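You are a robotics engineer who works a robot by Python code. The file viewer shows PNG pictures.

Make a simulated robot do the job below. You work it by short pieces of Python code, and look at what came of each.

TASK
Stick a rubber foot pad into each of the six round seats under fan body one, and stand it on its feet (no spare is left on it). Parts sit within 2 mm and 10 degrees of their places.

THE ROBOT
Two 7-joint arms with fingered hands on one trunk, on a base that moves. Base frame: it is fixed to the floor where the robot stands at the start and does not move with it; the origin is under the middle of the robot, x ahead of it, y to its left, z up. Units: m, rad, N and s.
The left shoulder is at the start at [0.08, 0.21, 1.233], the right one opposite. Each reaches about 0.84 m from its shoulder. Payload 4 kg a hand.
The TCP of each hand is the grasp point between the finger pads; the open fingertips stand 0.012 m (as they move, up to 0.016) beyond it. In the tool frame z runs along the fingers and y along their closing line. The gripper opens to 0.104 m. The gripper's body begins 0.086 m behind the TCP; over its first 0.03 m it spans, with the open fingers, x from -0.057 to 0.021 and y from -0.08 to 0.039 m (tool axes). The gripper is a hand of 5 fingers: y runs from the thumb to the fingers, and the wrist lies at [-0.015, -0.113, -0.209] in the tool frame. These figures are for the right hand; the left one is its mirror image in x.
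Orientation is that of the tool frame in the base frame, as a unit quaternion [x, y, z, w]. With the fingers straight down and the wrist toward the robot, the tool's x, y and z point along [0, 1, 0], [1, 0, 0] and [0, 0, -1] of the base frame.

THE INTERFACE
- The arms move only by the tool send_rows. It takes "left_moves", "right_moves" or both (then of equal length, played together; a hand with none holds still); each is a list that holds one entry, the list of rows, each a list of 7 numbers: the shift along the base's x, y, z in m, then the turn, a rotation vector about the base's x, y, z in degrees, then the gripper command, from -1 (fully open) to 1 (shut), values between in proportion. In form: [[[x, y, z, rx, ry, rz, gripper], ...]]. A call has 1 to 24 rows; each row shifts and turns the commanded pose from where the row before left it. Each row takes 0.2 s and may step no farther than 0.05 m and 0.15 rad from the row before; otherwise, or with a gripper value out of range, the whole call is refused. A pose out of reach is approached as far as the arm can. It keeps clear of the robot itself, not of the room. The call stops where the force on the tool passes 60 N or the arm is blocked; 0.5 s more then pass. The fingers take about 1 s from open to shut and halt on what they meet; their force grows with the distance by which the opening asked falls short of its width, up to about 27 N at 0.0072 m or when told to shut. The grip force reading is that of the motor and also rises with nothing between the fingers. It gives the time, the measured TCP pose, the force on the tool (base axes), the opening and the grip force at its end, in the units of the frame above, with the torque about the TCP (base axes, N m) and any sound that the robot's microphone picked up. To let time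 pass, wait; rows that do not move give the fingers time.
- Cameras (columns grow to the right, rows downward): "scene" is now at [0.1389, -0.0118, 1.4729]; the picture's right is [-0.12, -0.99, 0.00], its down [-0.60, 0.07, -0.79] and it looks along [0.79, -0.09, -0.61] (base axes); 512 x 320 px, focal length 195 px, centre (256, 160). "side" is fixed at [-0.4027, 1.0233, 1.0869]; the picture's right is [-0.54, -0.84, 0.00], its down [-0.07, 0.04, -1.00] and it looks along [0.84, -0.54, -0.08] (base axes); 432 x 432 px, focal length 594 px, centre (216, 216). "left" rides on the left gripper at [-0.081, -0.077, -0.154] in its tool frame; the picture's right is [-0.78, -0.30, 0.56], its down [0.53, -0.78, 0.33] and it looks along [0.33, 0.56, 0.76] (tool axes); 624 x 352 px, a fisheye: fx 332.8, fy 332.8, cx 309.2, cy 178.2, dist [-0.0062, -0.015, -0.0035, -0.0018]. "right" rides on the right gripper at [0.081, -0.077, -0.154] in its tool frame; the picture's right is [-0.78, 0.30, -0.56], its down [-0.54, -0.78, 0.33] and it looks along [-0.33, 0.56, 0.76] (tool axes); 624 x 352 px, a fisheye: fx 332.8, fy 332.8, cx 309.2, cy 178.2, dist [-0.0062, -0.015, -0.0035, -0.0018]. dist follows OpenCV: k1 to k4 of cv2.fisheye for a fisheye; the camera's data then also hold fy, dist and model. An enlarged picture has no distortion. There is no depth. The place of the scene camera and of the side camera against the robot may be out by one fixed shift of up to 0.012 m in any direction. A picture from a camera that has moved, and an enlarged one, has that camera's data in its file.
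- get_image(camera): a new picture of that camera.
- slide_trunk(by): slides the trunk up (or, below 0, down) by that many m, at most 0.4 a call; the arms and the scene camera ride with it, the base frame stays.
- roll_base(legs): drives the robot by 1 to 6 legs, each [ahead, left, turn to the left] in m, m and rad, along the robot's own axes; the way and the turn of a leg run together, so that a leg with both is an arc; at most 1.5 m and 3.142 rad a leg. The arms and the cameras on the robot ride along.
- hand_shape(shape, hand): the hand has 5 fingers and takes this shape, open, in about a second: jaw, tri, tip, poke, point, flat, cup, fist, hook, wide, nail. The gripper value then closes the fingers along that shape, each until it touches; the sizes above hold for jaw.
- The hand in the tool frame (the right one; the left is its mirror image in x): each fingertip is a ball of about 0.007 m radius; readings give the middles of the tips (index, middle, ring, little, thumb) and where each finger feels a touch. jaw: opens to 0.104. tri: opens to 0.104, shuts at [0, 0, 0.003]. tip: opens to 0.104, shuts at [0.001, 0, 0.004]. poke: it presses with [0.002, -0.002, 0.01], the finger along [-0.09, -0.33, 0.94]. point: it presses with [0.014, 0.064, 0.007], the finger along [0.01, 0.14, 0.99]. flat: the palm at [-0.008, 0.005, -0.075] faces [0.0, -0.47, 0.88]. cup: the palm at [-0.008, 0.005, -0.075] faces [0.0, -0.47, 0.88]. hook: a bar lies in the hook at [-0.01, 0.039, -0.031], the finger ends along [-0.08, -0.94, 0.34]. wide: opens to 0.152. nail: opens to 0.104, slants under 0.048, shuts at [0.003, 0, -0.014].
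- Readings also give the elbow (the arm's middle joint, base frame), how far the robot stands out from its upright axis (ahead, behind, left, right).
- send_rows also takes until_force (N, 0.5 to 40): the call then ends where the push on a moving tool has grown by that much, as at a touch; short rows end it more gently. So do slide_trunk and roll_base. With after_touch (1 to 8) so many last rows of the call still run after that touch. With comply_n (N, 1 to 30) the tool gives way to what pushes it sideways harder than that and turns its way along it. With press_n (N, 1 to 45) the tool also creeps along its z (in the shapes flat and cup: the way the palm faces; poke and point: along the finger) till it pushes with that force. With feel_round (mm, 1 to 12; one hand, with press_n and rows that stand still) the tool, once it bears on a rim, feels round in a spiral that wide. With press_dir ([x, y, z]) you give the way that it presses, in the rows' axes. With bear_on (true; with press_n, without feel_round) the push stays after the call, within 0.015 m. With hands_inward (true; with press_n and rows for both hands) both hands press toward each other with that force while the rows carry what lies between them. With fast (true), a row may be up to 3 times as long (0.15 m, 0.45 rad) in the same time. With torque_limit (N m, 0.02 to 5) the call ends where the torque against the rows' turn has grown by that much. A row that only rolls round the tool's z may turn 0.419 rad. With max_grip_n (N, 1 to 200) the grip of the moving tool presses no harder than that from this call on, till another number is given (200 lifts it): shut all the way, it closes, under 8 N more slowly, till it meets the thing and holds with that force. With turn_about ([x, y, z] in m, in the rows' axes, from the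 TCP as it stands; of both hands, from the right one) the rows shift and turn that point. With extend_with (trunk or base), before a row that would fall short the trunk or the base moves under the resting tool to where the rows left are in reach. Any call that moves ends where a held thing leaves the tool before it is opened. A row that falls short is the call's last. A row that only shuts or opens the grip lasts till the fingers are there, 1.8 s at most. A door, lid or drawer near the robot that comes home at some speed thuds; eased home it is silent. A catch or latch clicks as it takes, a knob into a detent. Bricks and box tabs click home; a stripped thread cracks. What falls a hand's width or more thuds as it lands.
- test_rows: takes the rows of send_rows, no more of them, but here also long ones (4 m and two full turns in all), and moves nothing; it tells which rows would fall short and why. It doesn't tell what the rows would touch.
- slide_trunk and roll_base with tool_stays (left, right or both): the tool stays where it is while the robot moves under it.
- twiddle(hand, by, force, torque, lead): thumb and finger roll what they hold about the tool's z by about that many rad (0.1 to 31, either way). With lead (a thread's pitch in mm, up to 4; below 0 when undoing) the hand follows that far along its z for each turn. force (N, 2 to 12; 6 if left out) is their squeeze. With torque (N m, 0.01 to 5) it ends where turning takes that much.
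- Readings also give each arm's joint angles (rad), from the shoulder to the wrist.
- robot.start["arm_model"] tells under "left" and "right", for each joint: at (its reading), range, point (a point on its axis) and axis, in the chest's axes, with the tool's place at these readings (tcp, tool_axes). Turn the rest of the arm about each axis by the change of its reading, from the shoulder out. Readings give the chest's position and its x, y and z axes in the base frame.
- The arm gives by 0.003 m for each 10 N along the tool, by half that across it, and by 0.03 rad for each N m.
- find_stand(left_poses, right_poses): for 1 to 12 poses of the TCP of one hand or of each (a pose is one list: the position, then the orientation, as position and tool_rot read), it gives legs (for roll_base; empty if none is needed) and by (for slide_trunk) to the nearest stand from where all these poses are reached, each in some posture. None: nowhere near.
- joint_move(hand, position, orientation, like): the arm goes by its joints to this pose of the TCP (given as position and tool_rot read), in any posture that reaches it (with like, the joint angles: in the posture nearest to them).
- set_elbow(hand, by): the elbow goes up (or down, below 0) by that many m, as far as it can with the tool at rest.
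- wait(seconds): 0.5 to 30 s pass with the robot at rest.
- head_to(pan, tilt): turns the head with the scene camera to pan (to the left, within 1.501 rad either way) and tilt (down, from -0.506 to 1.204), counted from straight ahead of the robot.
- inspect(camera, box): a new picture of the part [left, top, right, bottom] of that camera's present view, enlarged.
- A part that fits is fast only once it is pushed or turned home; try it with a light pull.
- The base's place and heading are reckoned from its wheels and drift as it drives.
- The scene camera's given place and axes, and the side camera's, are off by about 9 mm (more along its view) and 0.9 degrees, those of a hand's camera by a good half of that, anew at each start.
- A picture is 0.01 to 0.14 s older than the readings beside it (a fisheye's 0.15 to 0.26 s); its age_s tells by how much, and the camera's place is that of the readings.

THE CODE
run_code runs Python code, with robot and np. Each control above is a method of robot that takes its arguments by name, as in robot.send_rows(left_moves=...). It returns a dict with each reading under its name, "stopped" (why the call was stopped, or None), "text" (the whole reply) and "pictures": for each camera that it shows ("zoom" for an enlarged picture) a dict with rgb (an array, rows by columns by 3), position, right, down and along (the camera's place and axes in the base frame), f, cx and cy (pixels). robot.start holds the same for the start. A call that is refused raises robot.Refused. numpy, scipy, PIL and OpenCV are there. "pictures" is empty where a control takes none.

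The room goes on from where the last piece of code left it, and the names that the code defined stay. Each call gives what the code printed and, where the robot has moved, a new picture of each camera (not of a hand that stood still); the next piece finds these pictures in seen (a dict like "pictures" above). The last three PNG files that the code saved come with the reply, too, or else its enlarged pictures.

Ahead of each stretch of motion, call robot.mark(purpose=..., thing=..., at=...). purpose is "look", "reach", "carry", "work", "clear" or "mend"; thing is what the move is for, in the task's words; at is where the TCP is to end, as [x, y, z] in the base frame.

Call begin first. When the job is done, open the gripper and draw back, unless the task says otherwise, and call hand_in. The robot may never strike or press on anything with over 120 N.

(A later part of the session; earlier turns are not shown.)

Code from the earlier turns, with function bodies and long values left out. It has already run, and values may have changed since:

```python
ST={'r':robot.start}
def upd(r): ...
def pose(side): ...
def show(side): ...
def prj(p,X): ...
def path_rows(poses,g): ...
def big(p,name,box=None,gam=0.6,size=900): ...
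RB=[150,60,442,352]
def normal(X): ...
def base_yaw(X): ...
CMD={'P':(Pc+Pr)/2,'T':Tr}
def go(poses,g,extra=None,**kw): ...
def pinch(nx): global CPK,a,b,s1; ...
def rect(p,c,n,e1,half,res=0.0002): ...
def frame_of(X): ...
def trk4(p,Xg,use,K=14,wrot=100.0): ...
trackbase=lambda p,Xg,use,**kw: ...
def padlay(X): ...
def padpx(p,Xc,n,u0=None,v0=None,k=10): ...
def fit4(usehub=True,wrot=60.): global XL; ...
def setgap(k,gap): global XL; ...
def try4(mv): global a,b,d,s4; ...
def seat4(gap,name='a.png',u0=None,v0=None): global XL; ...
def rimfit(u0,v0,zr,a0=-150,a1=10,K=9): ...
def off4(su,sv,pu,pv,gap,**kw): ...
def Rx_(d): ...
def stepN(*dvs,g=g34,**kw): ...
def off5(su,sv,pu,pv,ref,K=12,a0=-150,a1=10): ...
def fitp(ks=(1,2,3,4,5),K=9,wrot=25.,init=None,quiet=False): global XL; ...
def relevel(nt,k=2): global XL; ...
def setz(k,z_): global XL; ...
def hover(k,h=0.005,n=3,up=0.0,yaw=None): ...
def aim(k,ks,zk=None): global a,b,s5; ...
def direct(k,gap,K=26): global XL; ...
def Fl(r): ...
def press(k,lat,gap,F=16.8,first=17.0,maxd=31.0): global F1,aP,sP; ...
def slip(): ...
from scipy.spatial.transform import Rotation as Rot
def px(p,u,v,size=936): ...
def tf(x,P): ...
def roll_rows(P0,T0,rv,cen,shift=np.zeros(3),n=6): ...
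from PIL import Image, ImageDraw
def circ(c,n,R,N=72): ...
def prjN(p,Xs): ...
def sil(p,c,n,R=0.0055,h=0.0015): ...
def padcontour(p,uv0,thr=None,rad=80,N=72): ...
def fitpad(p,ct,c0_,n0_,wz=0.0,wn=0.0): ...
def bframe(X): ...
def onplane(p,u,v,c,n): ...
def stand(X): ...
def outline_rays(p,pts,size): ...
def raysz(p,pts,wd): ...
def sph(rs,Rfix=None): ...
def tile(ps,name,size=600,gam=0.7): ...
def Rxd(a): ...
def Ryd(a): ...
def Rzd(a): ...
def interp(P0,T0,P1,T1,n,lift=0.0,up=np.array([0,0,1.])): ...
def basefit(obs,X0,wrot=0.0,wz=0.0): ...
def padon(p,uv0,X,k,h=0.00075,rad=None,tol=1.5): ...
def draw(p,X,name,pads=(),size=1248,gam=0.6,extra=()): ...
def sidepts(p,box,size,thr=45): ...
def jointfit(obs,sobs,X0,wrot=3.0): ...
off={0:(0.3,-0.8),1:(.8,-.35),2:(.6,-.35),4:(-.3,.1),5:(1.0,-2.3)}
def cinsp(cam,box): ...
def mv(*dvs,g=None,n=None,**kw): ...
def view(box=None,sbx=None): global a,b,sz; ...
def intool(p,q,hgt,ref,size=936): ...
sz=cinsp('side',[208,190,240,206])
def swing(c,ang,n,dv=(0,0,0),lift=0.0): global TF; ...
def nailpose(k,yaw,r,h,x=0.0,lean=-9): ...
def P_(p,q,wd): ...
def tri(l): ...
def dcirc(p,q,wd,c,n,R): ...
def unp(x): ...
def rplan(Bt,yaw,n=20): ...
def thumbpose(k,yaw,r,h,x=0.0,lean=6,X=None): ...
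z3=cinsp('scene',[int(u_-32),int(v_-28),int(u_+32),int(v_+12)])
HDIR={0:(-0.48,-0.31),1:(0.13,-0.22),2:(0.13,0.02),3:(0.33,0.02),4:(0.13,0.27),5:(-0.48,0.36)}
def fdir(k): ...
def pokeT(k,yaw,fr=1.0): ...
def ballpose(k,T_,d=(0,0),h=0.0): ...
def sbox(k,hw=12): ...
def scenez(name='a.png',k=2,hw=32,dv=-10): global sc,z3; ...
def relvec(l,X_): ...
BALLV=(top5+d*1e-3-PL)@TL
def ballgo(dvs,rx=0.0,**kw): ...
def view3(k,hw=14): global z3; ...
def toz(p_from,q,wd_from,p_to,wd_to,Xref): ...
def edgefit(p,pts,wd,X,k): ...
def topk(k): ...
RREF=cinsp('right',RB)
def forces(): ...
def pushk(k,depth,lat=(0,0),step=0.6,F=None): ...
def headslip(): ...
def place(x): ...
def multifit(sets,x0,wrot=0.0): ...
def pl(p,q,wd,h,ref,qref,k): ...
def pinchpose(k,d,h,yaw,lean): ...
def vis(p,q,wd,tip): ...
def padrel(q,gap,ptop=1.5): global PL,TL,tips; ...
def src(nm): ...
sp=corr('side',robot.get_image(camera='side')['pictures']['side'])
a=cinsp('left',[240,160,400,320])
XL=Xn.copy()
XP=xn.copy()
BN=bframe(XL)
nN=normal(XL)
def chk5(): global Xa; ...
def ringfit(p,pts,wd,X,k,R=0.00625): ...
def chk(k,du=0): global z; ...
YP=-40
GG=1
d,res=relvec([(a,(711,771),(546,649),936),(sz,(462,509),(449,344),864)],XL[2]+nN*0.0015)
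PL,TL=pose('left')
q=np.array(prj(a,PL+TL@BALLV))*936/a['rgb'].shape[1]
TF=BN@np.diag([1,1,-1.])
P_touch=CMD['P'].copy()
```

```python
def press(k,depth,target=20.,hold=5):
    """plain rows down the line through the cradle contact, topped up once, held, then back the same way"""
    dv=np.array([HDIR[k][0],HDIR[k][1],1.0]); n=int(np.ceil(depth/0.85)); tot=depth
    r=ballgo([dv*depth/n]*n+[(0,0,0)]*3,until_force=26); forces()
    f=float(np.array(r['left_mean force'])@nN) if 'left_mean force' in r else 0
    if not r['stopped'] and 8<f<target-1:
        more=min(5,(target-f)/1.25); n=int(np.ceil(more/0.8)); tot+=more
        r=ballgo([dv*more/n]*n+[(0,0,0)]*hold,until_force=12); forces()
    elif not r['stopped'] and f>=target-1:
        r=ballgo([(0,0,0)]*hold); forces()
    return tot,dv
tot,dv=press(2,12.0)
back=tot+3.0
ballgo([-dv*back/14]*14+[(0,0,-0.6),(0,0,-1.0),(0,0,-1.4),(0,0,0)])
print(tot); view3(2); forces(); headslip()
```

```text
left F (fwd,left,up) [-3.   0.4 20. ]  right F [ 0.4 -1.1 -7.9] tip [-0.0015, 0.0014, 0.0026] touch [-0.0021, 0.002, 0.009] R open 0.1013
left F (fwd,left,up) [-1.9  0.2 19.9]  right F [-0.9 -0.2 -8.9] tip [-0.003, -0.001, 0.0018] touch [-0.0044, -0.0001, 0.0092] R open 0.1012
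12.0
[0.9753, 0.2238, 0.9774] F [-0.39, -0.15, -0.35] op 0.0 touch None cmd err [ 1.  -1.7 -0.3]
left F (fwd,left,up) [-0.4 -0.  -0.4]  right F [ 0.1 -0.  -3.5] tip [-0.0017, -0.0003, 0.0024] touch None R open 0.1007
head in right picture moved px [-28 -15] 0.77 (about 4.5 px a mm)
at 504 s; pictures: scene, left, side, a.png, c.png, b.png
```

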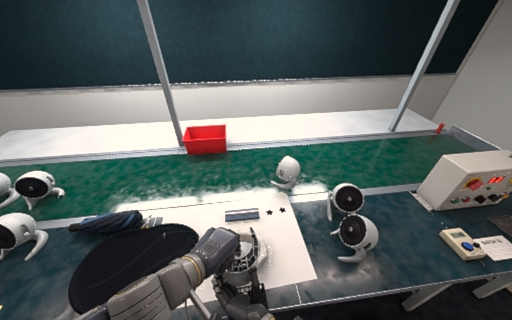

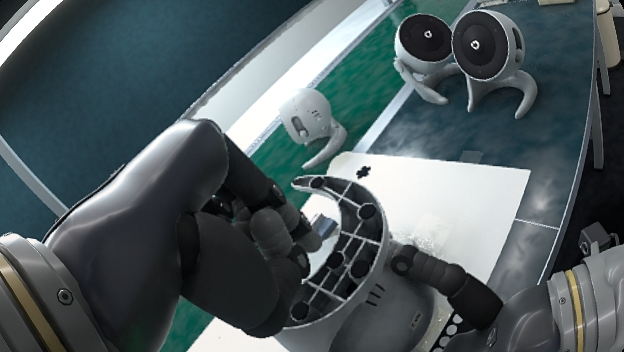

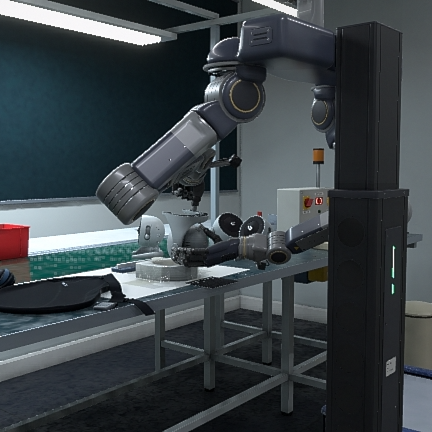

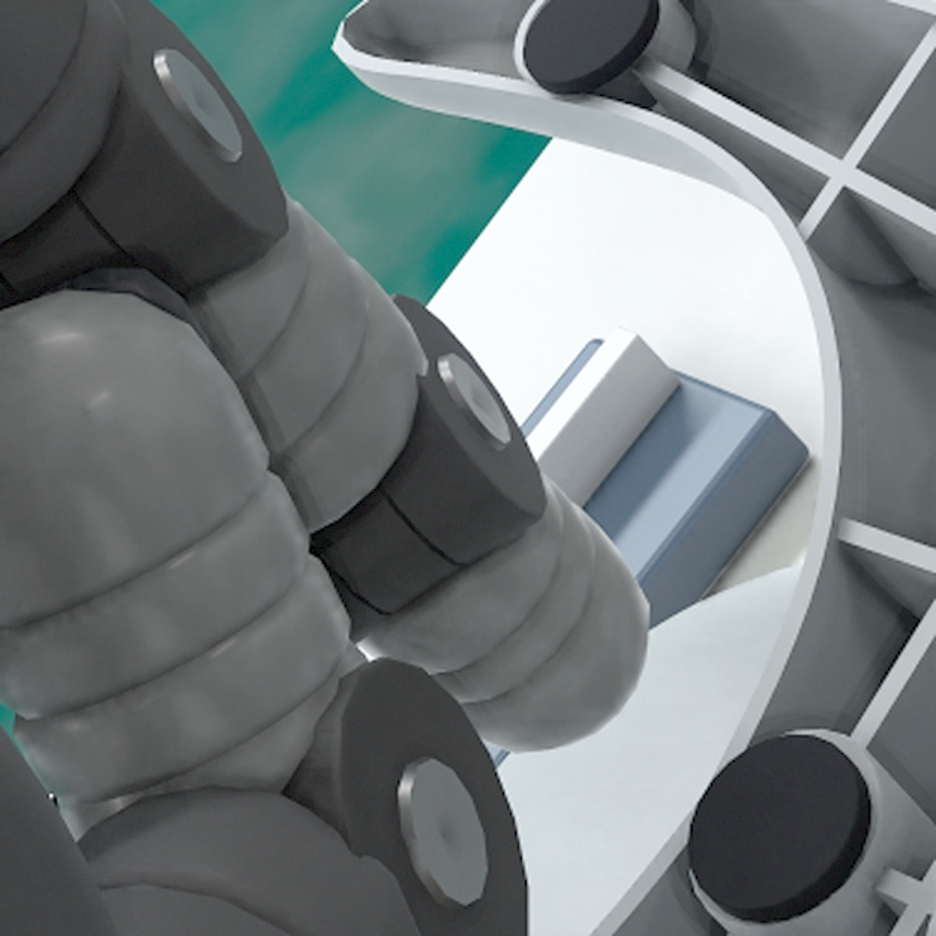

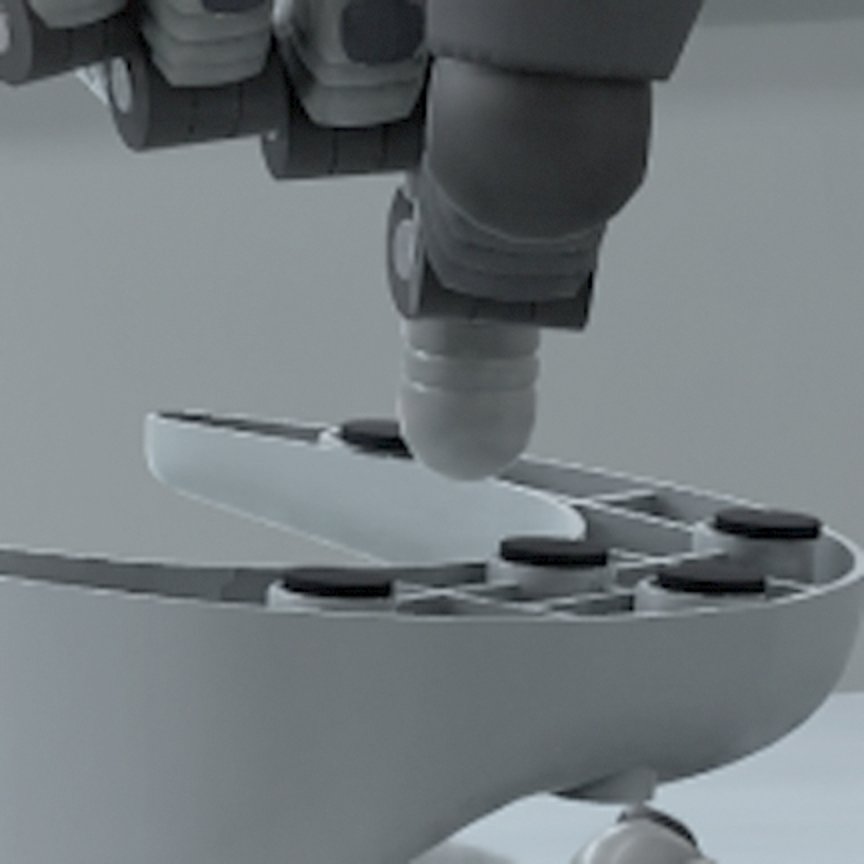

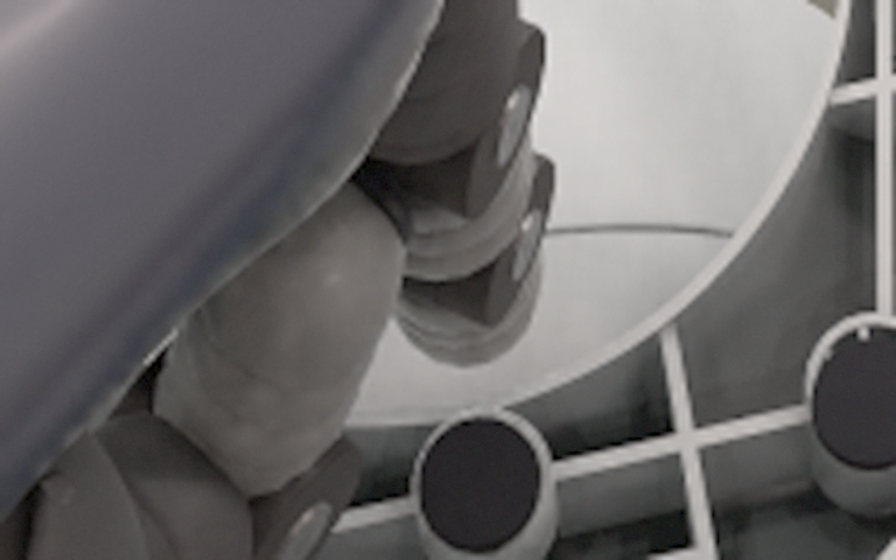

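```python
show('right')
u_,v_=prj(sp,XL[2]+BN@np.array([13,0,-88])*1e-3)
z=cinsp('side',[int(u_-45),int(v_-50),int(u_+45),int(v_+40)]); big(z,'c.png',size=1000,gam=0.7)
rn=cinsp('right',RB); 
im=Image.new('RGB',(1600,800)); 
for i,p in enumerate((RREF,rn)):
    im.paste(Image.fromarray((255*(p['rgb']/255.)**0.6).astype('uint8')).resize((800,800),Image.BICUBIC),(800*i,0))
im.save('b.png')
a=cinsp('left',[270,160,470,350]); big(a,'a.png',size=1200,gam=0.6)
```

```text
right {'position': [0.9812, 0.2291, 0.8953], 'tool_rot': [-0.314, 0.409, -0.136, 0.846], 'wrist_force': [-0.9, -0.3, -4.2], 'mean force': [0.04, 0.03, -3.47], 'ft_torque': [-0.02, 0.04, 0.0], 'opening': 0.1007, 'grip_force': 26.8, 'shape': 'wide', 'fingertips': [[0.0081, 0.0675, -0.0029], [-0.0089, 0.0617, 0.0035], [-0.029, 0.0602, 0.0003], [-0.0432, 0.0566, -0.0194], [0.0032, -0.046, 0.0043]], 'touch': [[0.0089, 0.0635, -0.0041], [-0.0088, 0.0602, 0.0018], [-0.0262, 0.0548, -0.0002], None, [0.0038, -0.043, -0.0058]], 'joint angles': [0.356, -0.599, -0.525, 1.642, 2.059, -0.567, 1.328], 'elbow': [0.5661, -0.0771, 0.9885]}
at 504 s; pictures: c.png, b.png, a.png
```

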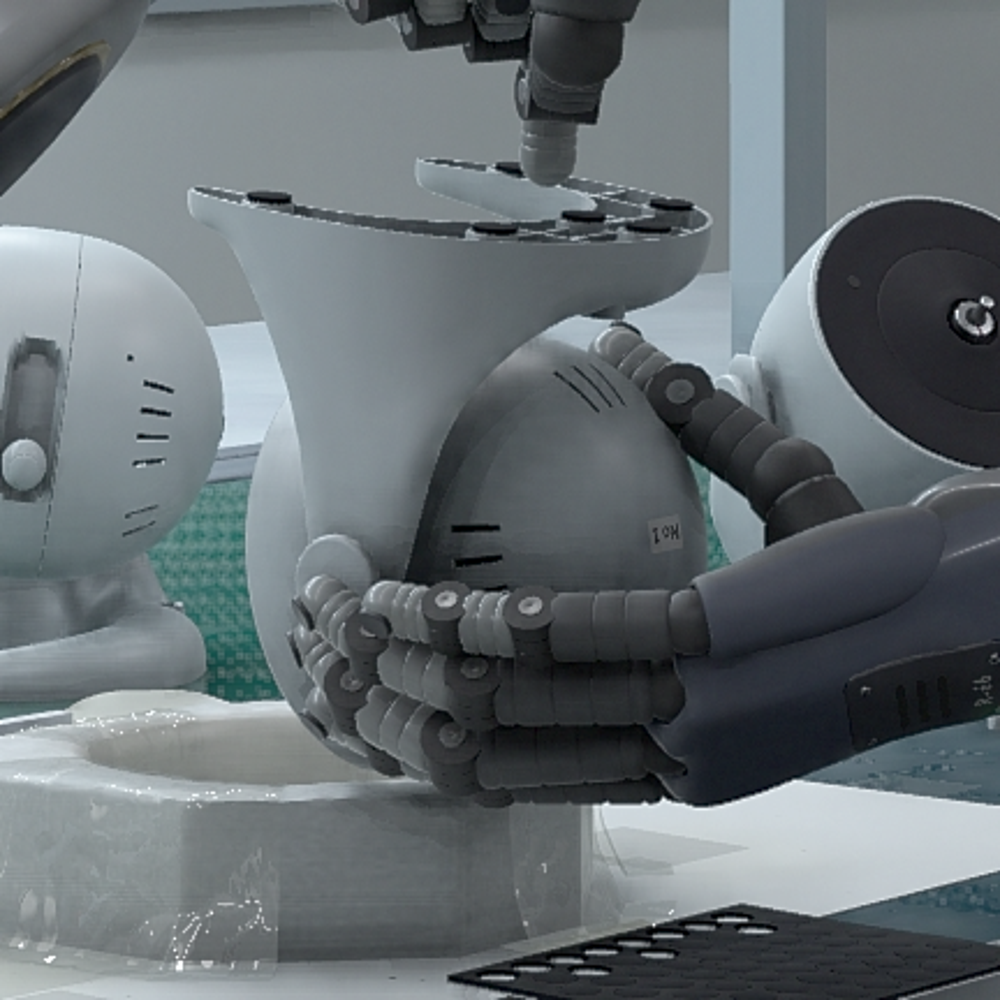

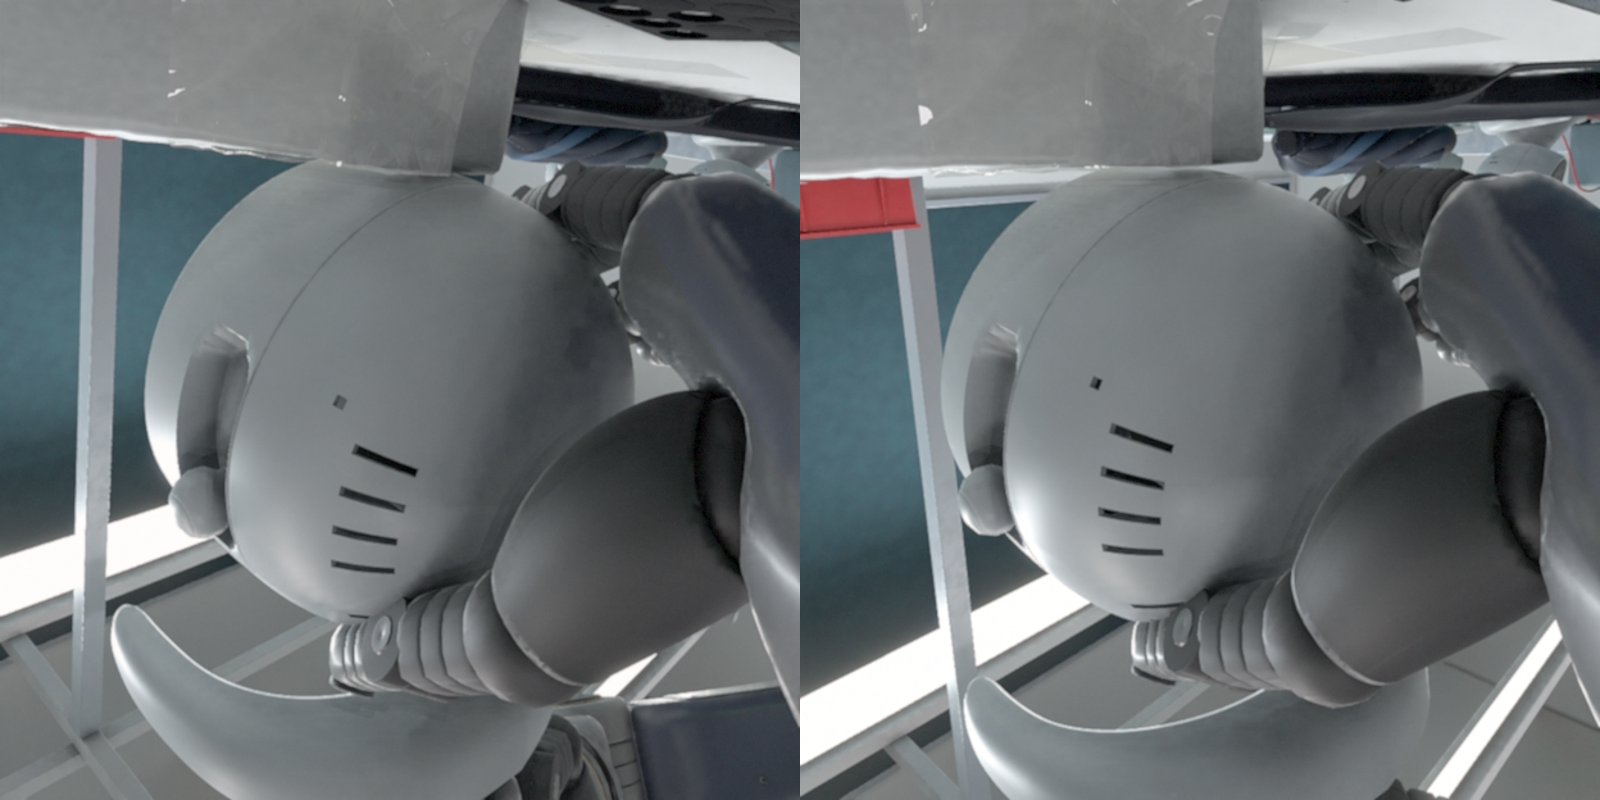

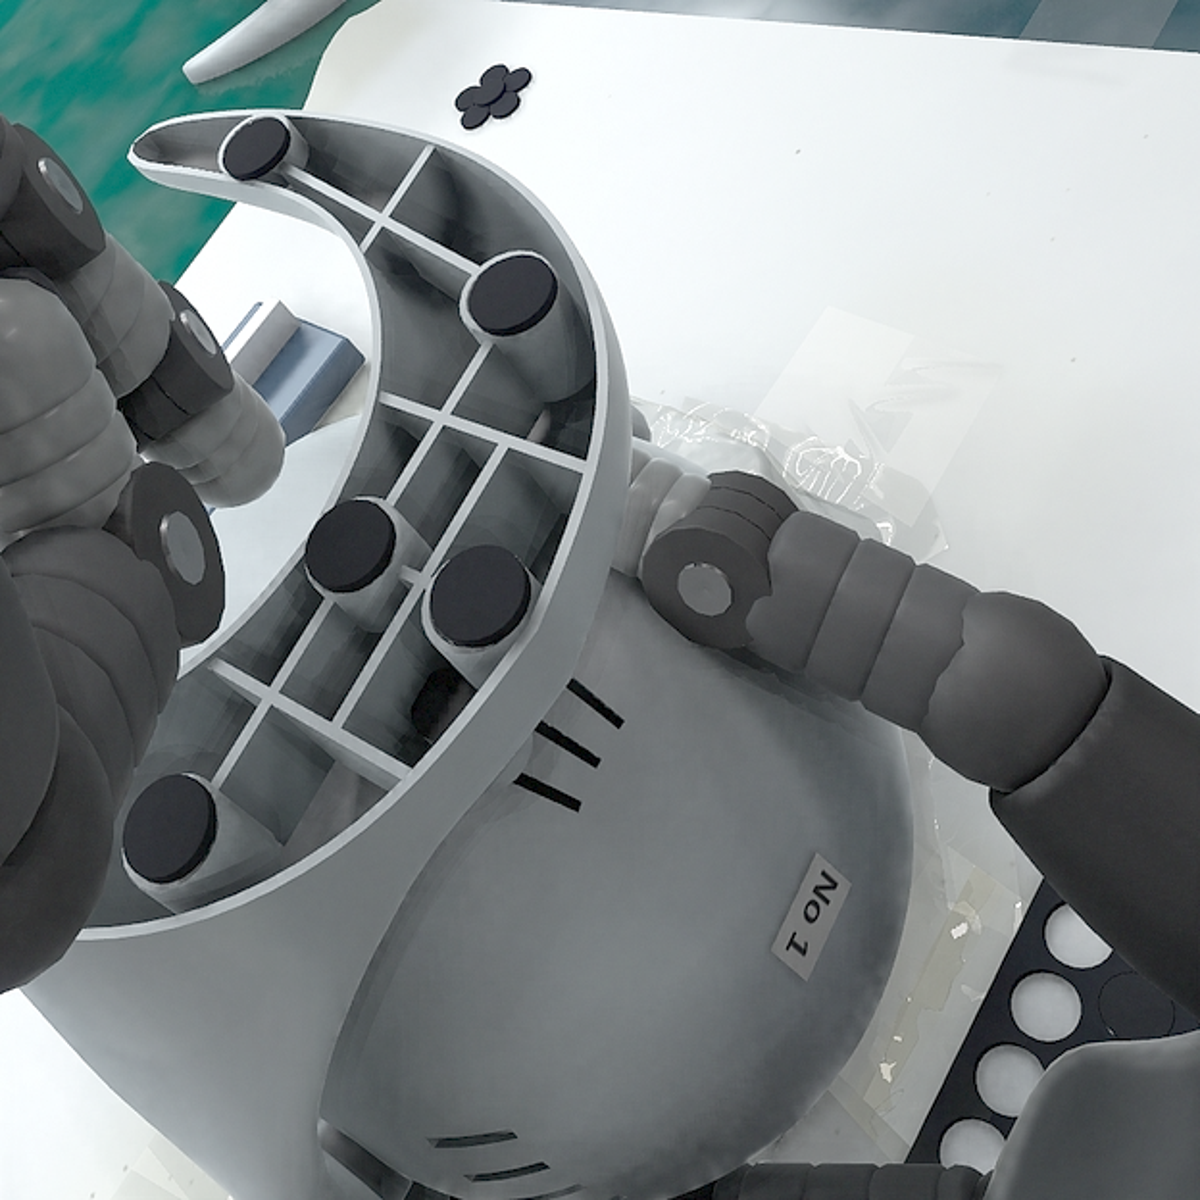

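```python
scenez('b.png',dv=-4)
u_,v_=prj(sp,XL[2]+BN@[0.01,0,0]); zs=cinsp('side',[int(u_-30),int(v_-20),int(u_+30),int(v_+20)]); big(zs,'c.png',size=1200,box=(0,140,432,300))
Xb,xb=multifit([(a,1200,{8:(382,220),7:(443,418),10:(503,441),9:(421,581),6:(271,695),11:(333,732),(2,-0.2,0.3,1.5):(348,543),(3,-0.5,-0.3,1.5):(479,592)},0.3,False)],XP,wrot=0.1)
for k,q in {5:(256,148),4:(513,294),2:(350,545),3:(480,595),1:(170,827)}.items(): print(k,padon(a,px(a,*q,1200),Xb,k)[:3])
draw(a,Xb,'a.png',size=1200)
```

```text
seat3 [966.6 -92.4 958.7] yaw,pitch(front down +),roll(right down +) [24.5 -6.8 -0.3] shifts [] rms 0.56 max 1.2
5 (array([-2.78,  1.34]), 62, np.float64(0.06))
4 (array([-1.36,  0.47]), 72, np.float64(0.05))
2 (array([-0.17,  0.35]), 70, np.float64(0.03))
3 (array([-0.41, -0.46]), 67, np.float64(0.04))
1 (array([-0.26, -0.28]), 72, np.float64(0.03))
at 504 s; pictures: b.png, c.png, a.png
```

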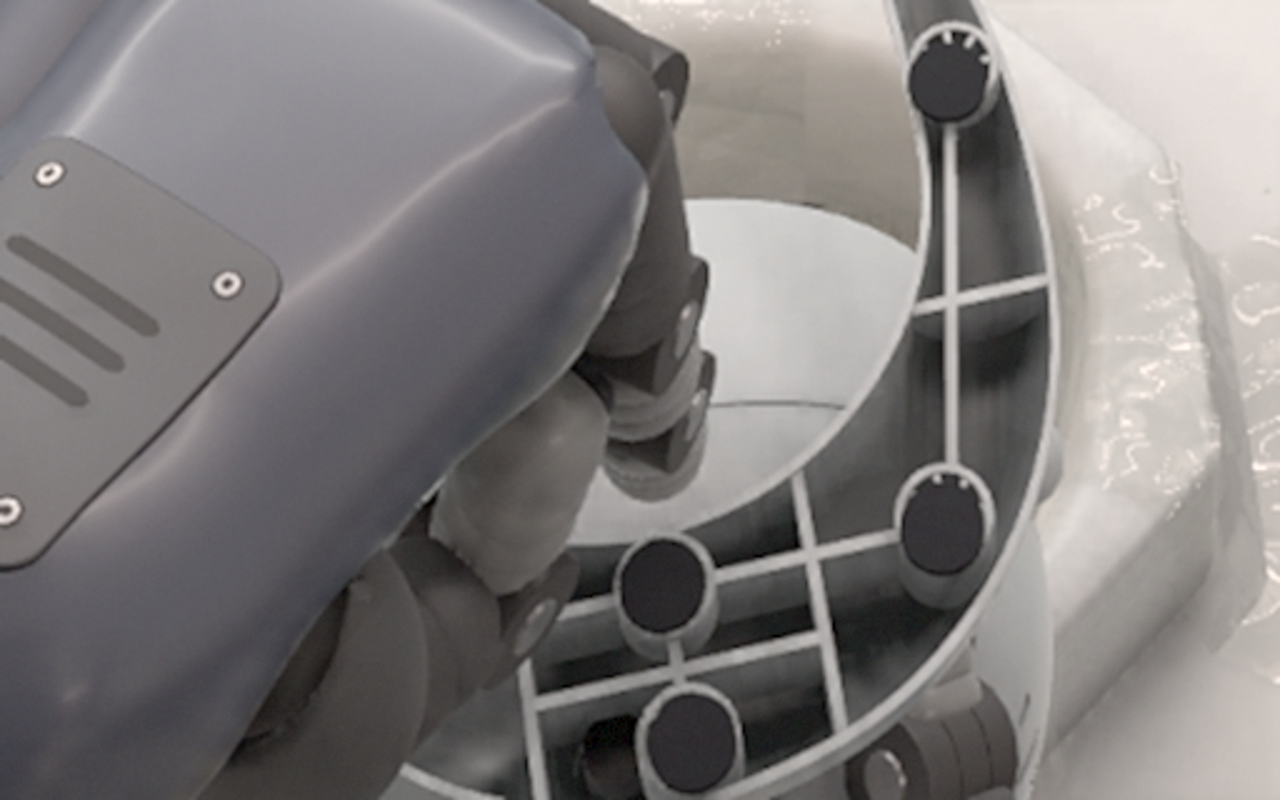

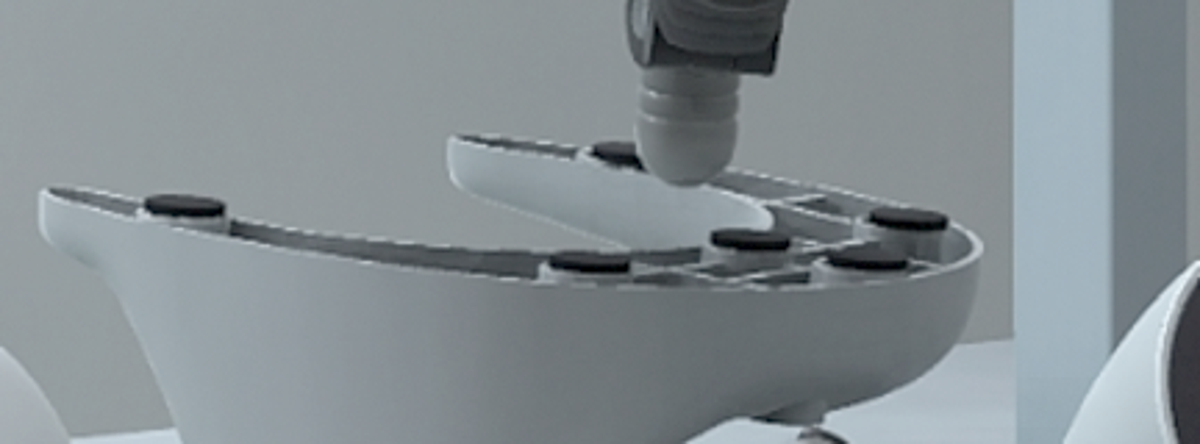

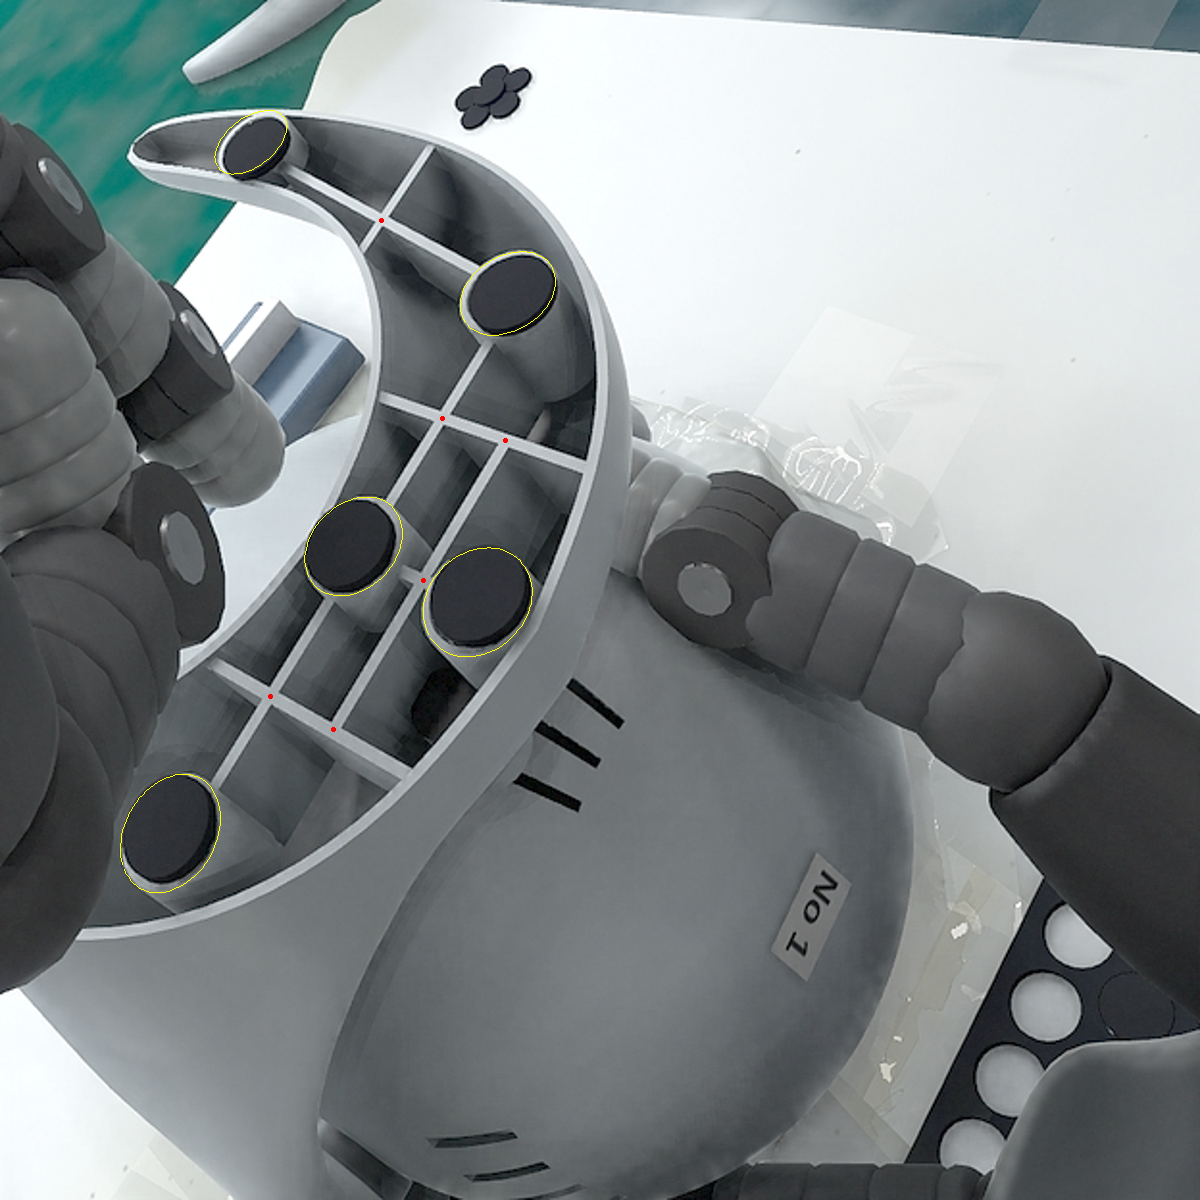

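```python
Xn,xn=multifit([(a,1200,{8:(382,220),7:(443,418),10:(503,441),9:(421,581),6:(271,695),11:(333,732),(2,-0.2,0.3,1.5):(348,543),(3,-0.5,-0.3,1.5):(479,592)},0.4,True),
 (z3,1280,{5:(951,68),8:(951,302),4:(944,513),7:(812,554),10:(825,637),9:(677,671),11:(533,704),(2,-0.2,0.3,1.5):(663,584),(3,-0.5,-0.3,1.5):(690,741)},0.4,True),
 (zs,1200,{(0,0.3,-0.8,0.75):(184,206+389),(2,-0.2,0.3,0.75):(750,240+389),(3,-0.5,-0.3,0.75):(866,259+389),(1,-0.2,-0.2,0.75):(589,263+389),(4,-1.4,0.5,0.75):(908,219+389)},0.3,True),
 (a,1200,{9:(421,581)},2.0,False),(zs,1200,{(2,-0.2,0.3,0.75):(750,629)},2.0,False)],xb)
off[4]=np.array([-1.4,0.5]); off[1]=np.array([-0.25,-0.2]); off[5]=np.array([-2.3,1.0])
def levelrows(X,aim=(0.0,0.0),lift=0.002,n=14,lead=3,tail=1):
    B_=bframe(X); n_=normal(X); piv=X[2]+B_@np.array([18,0,-88])*1e-3
    Bw=Rot.from_euler('ZYX',[base_yaw(X),aim[0],aim[1]],degrees=True).as_matrix(); nw=Bw[:,2]
    ax=np.cross(n_,nw); ang=np.arcsin(np.linalg.norm(ax)); ax/=np.linalg.norm(ax)
    Rl=Rot.from_rotvec(ax*ang).as_matrix(); Xw=(X-piv)@Rl.T+piv+[0,0,lift]
    PR,TR=pose('right')
    s=np.r_[np.zeros(lead),0.5-0.5*np.cos(np.linspace(0,np.pi,n+1)[1:]),np.ones(tail)]
    lz=np.clip((np.arange(len(s))-lead+3)/4,0,1)*lift
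    rp=[(piv+Rot.from_rotvec(ax*ang*si).as_matrix()@(PR-piv)+[0,0,li],Rot.from_rotvec(ax*ang*si).as_matrix()@TR) for si,li in zip(s,lz)]
    print('turn',round(np.degrees(ang),1))
    return path_rows([(PR,TR)]+rp,1),Xw
print(base_yaw(Xn))
rrows,XW=levelrows(Xn,aim=(1.5,0.0))
XL_keep=XL.copy(); XL=XW; BN=bframe(XL); nN=normal(XL)
Tp=pokeT(4,YP,0.8)@Rxd(-5); Pp,_=ballpose(4,Tp,d=off[4]+np.array([-1.0,-1.6]),h=14)
P0_,T0_=CMD['P'],CMD['T']
lp=[(P0_+[0,0,z_],T0_) for z_ in (0.003,0.008,0.014)]; lp+=interp(lp[-1][0],T0_,Pp,Tp,len(rrows)-3,lift=0.008)
lrows=path_rows([(P0_,T0_)]+lp,1)
print(robot.test_rows(left_moves=[lrows],right_moves=[rrows])['text'])
```

```text
seat3 [967.2 -93.1 957. ] yaw,pitch(front down +),roll(right down +) [23.6 -6.2 -0.6] shifts [-1.3 -0.  -4.5  3.8  1.9 -0. ] rms 0.73 max 2.8
23.74476373202225
turn 8.3
every row is in reach
left fingertips at the last pose, as now bent (base frame): [[0.994, 0.185, 0.986], [0.979, 0.198, 1.034], [0.979, 0.214, 1.042], [0.98, 0.227, 1.049], [0.977, 0.183, 1.027]]
right fingertips at the last pose, as now bent (base frame): [[0.978, 0.274, 0.845], [0.975, 0.281, 0.862], [0.961, 0.289, 0.876], [0.938, 0.286, 0.881], [0.994, 0.196, 0.927]]
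at 504 s; pictures: scene, side
```

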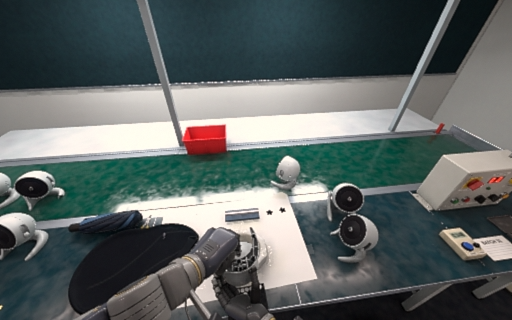

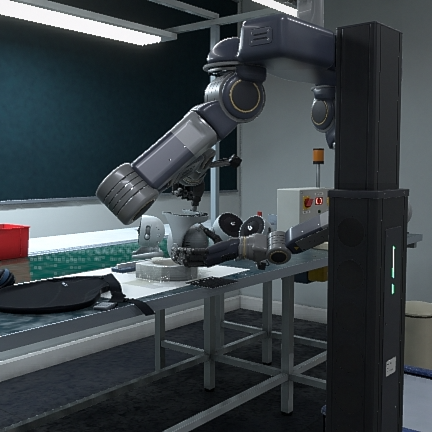

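```python
robot.mark(purpose='reach',thing='rubber foot pad',at=list(map(float,Pp)))
r=upd(robot.send_rows(left_moves=[lrows],right_moves=[rrows])); CMD['P'],CMD['T']=Pp,Tp
upd(robot.wait(seconds=0.5)); forces()
TF=BN@np.diag([1,1,-1.])
ps=interp(CMD['P'],CMD['T'],CMD['P']-[0,0,0.004],CMD['T'],6); ps+=[ps[-1]]*8
r=go(ps,GG,extra=[[0,0,-0.0003,0,0,0,1]]*13+[[0,0,0,0,0,0,1]],until_force=1.3)
SBX=sbox(4,hw=16); view3(4); forces(); headslip()
```

```text
left F (fwd,left,up) [-0.  -0.3 -0.3]  right F [-0.  -0.9 -2.2] tip [-0.0017, -0.0003, 0.0024] touch None R open 0.1004
STOPPED: stopped in row 7 (right hand): the force on the tool changed by as much as was asked; the commanded pose now lies on the row's line, as far along as the tool got
[0.9947, 0.1873, 0.9861] F [-0.49, -0.27, -0.4] op 0.0 touch None cmd err [-0.1  0.   0. ]
left F (fwd,left,up) [-0.5 -0.1 -0.4]  right F [ 0.7 -0.1 -2.1] tip [-0.0017, -0.0003, 0.0024] touch None R open 0.1005
head in right picture moved px [-30 -13] 0.73 (about 4.5 px a mm)
at 511 s; pictures: scene, right, left, side, a.png, c.png, b.png
```

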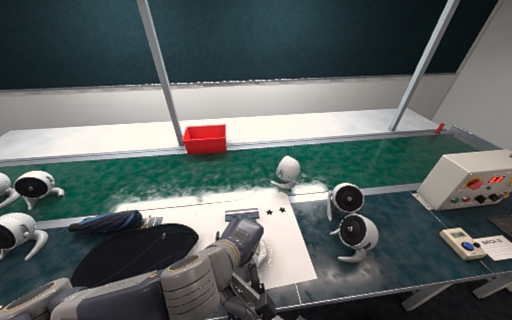

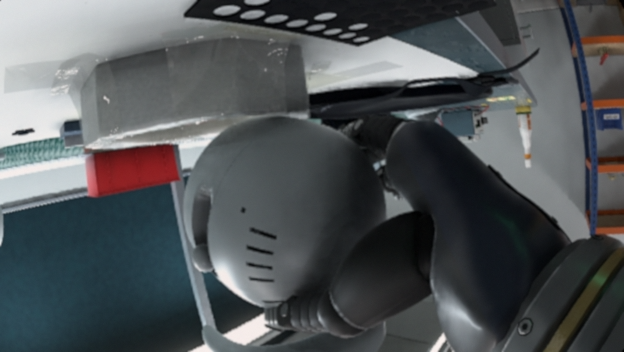

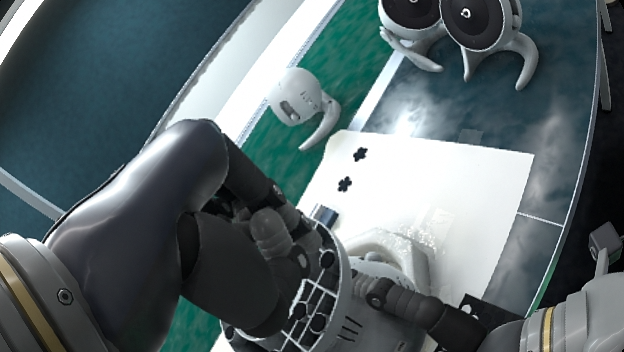

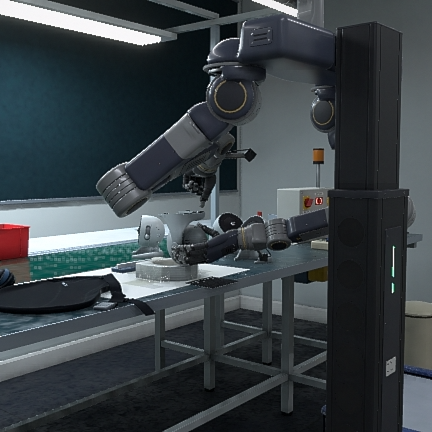

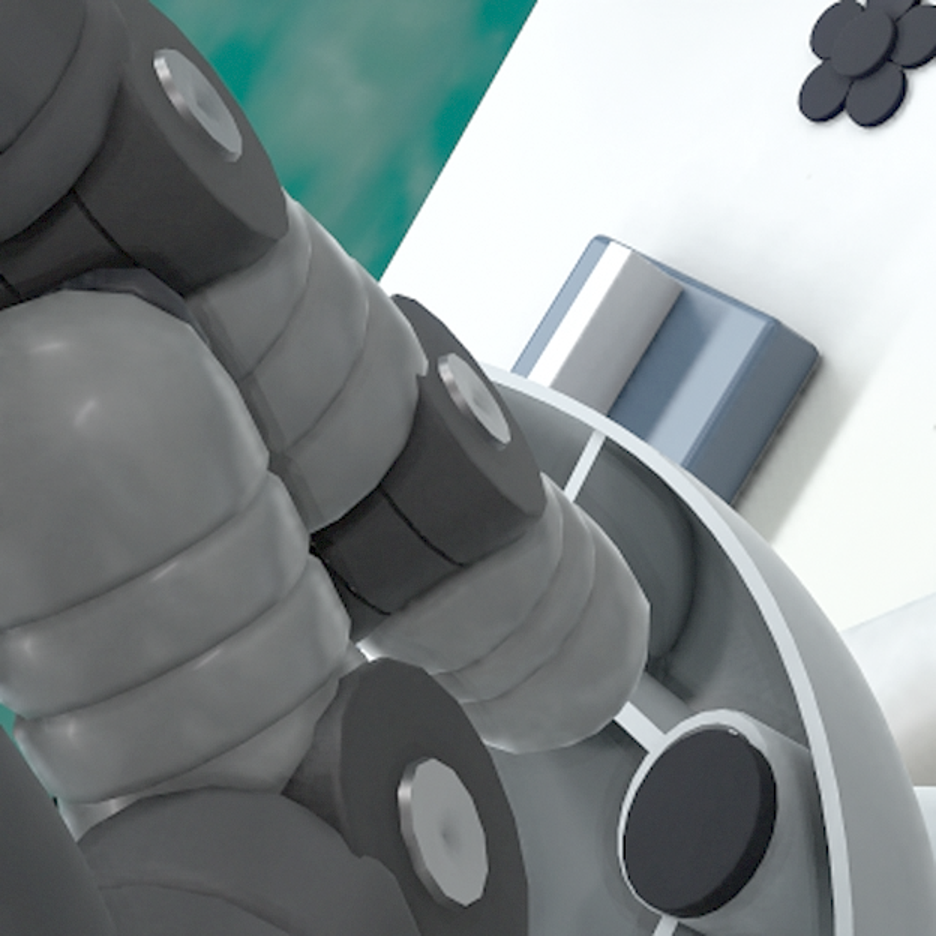

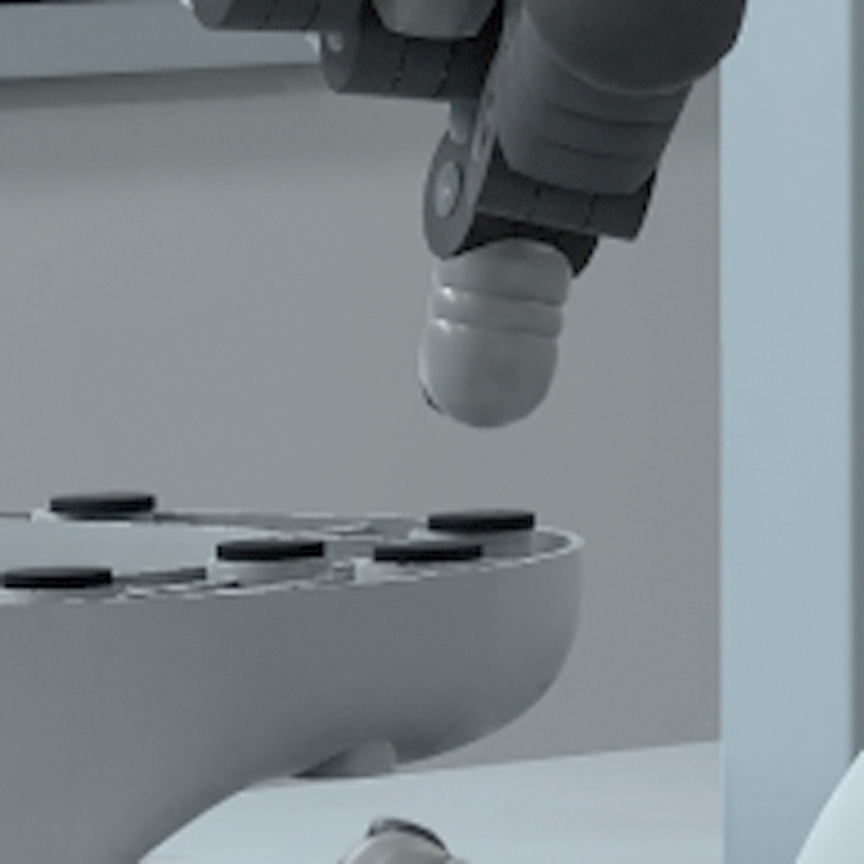

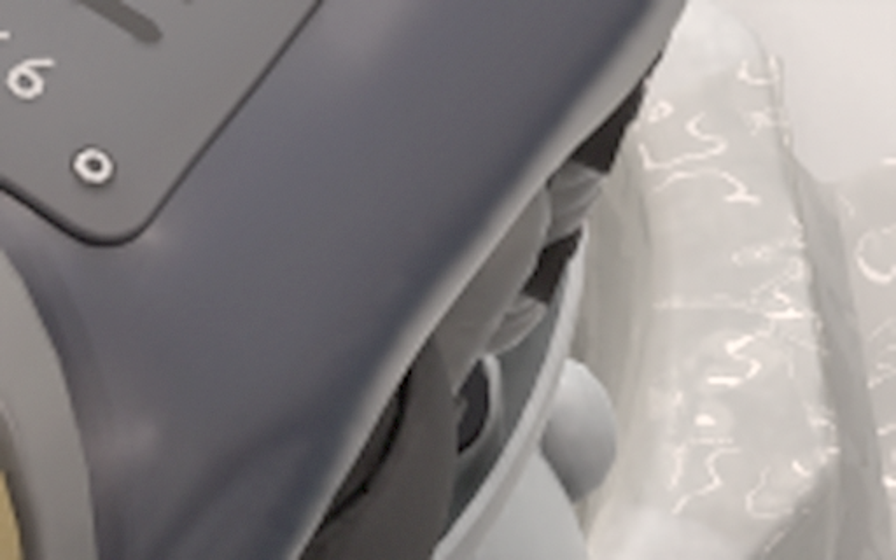

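```python
Xr,dx,res=ringfit(a,[(622,880),(617,840),(624,795),(645,757),(680,722),(715,710),(748,717),(768,740)],936,XL,4); print(dx,res)
o=padon(a,px(a,698,820),Xr,4); print('pad4',o[:3])
d,res=relvec([(a,(692,816),(544,646),936),(sz,(481,515),(488,359),864)],XL[4]+nN*0.0015); print(np.round(d@BN,2),res)
PL,TL=pose('left'); print('ball read from seat', np.round((PL+TL@np.array(ST['r']['left_fingertips'][0])-XL[4])@BN*1e3,1))
print('finger dir (fwd,left,up)',np.round(TL@np.array([0.09,-0.33,0.94])@BN,2))
draw(a,Xr,'a.png',pads=[o[3]],size=936)
```

```text
[-0.02  0.62] [ 0.15 -0.05  0.09 -0.02  0.01 -0.06  0.03  0.17]
pad4 (array([-1.94,  0.63]), 70, np.float64(0.08))
[ 1.08 -4.15 15.32] [-0.39 -0.05  0.29  0.3 ]
ball read from seat [ 0.3 -4.1 19.2]
finger dir (fwd,left,up) [ 0.1   0.15 -0.98]
at 511 s; pictures: a.png
```

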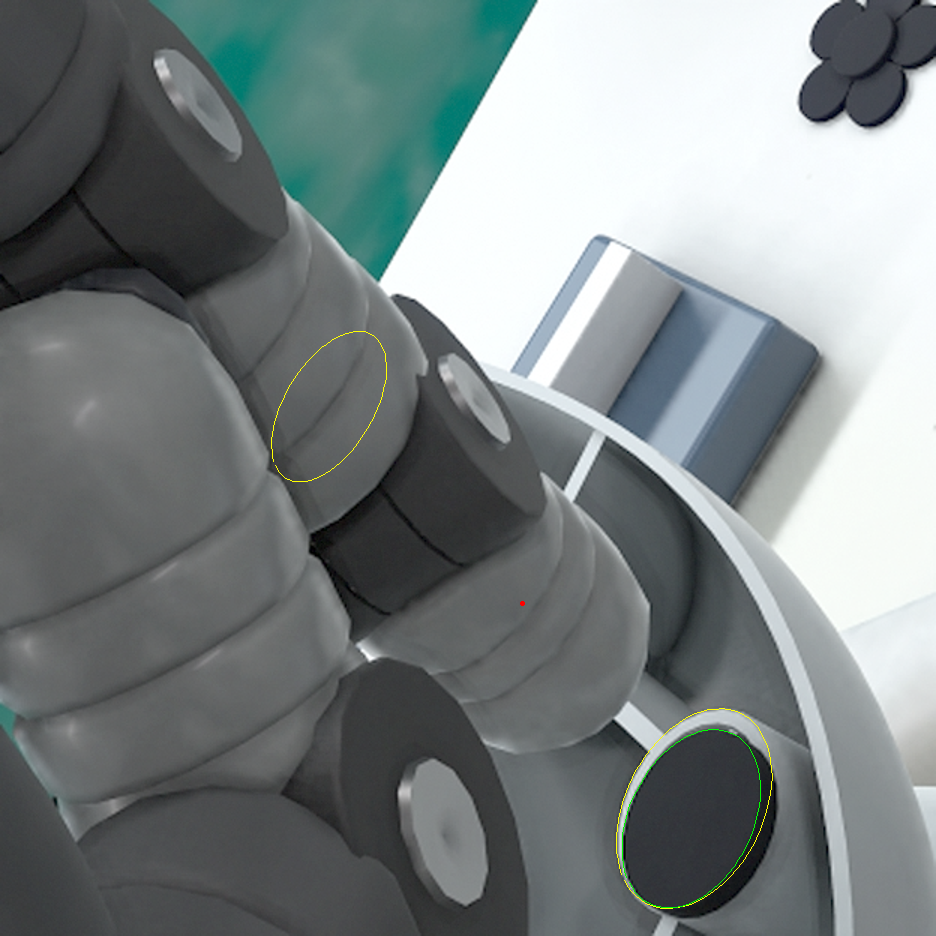

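```python
off[4]=np.array([-1.9,0.6])
XL=XL+[0,0,-0.0015]
Tp=pokeT(1,YP,0.8)@Rxd(-5); Pp,_=ballpose(1,Tp,d=off[1]+np.array([-2.0,3.5]),h=8)
ps=interp(CMD['P'],CMD['T'],Pp,Tp,12,lift=0.006)
t=robot.test_rows(left_moves=[path_rows([(CMD['P'],CMD['T'])]+ps,1)])['text']; print(t)
if t.startswith('every row'):
    robot.mark(purpose='reach',thing='rubber foot pad',at=list(map(float,Pp)))
    go(ps,1); SBX=sbox(1,hw=16); view3(1); forces()
```

```text
every row is in reach
left fingertips at the last pose, as now bent (base frame): [[0.961, 0.259, 0.979], [0.94, 0.286, 1.016], [0.939, 0.304, 1.018], [0.939, 0.319, 1.021], [0.938, 0.27, 1.015]]
[0.9596, 0.2605, 0.9803] F [0.28, -0.22, -0.25] op 0.0 touch None cmd err [-2.  -0.6  0.6]
left F (fwd,left,up) [ 0.2 -0.3 -0.2]  right F [ 0.2 -0.8 -1.2] tip [-0.0017, -0.0003, 0.0024] touch None R open 0.1007
at 514 s; pictures: scene, left, side, a.png, c.png, b.png
```

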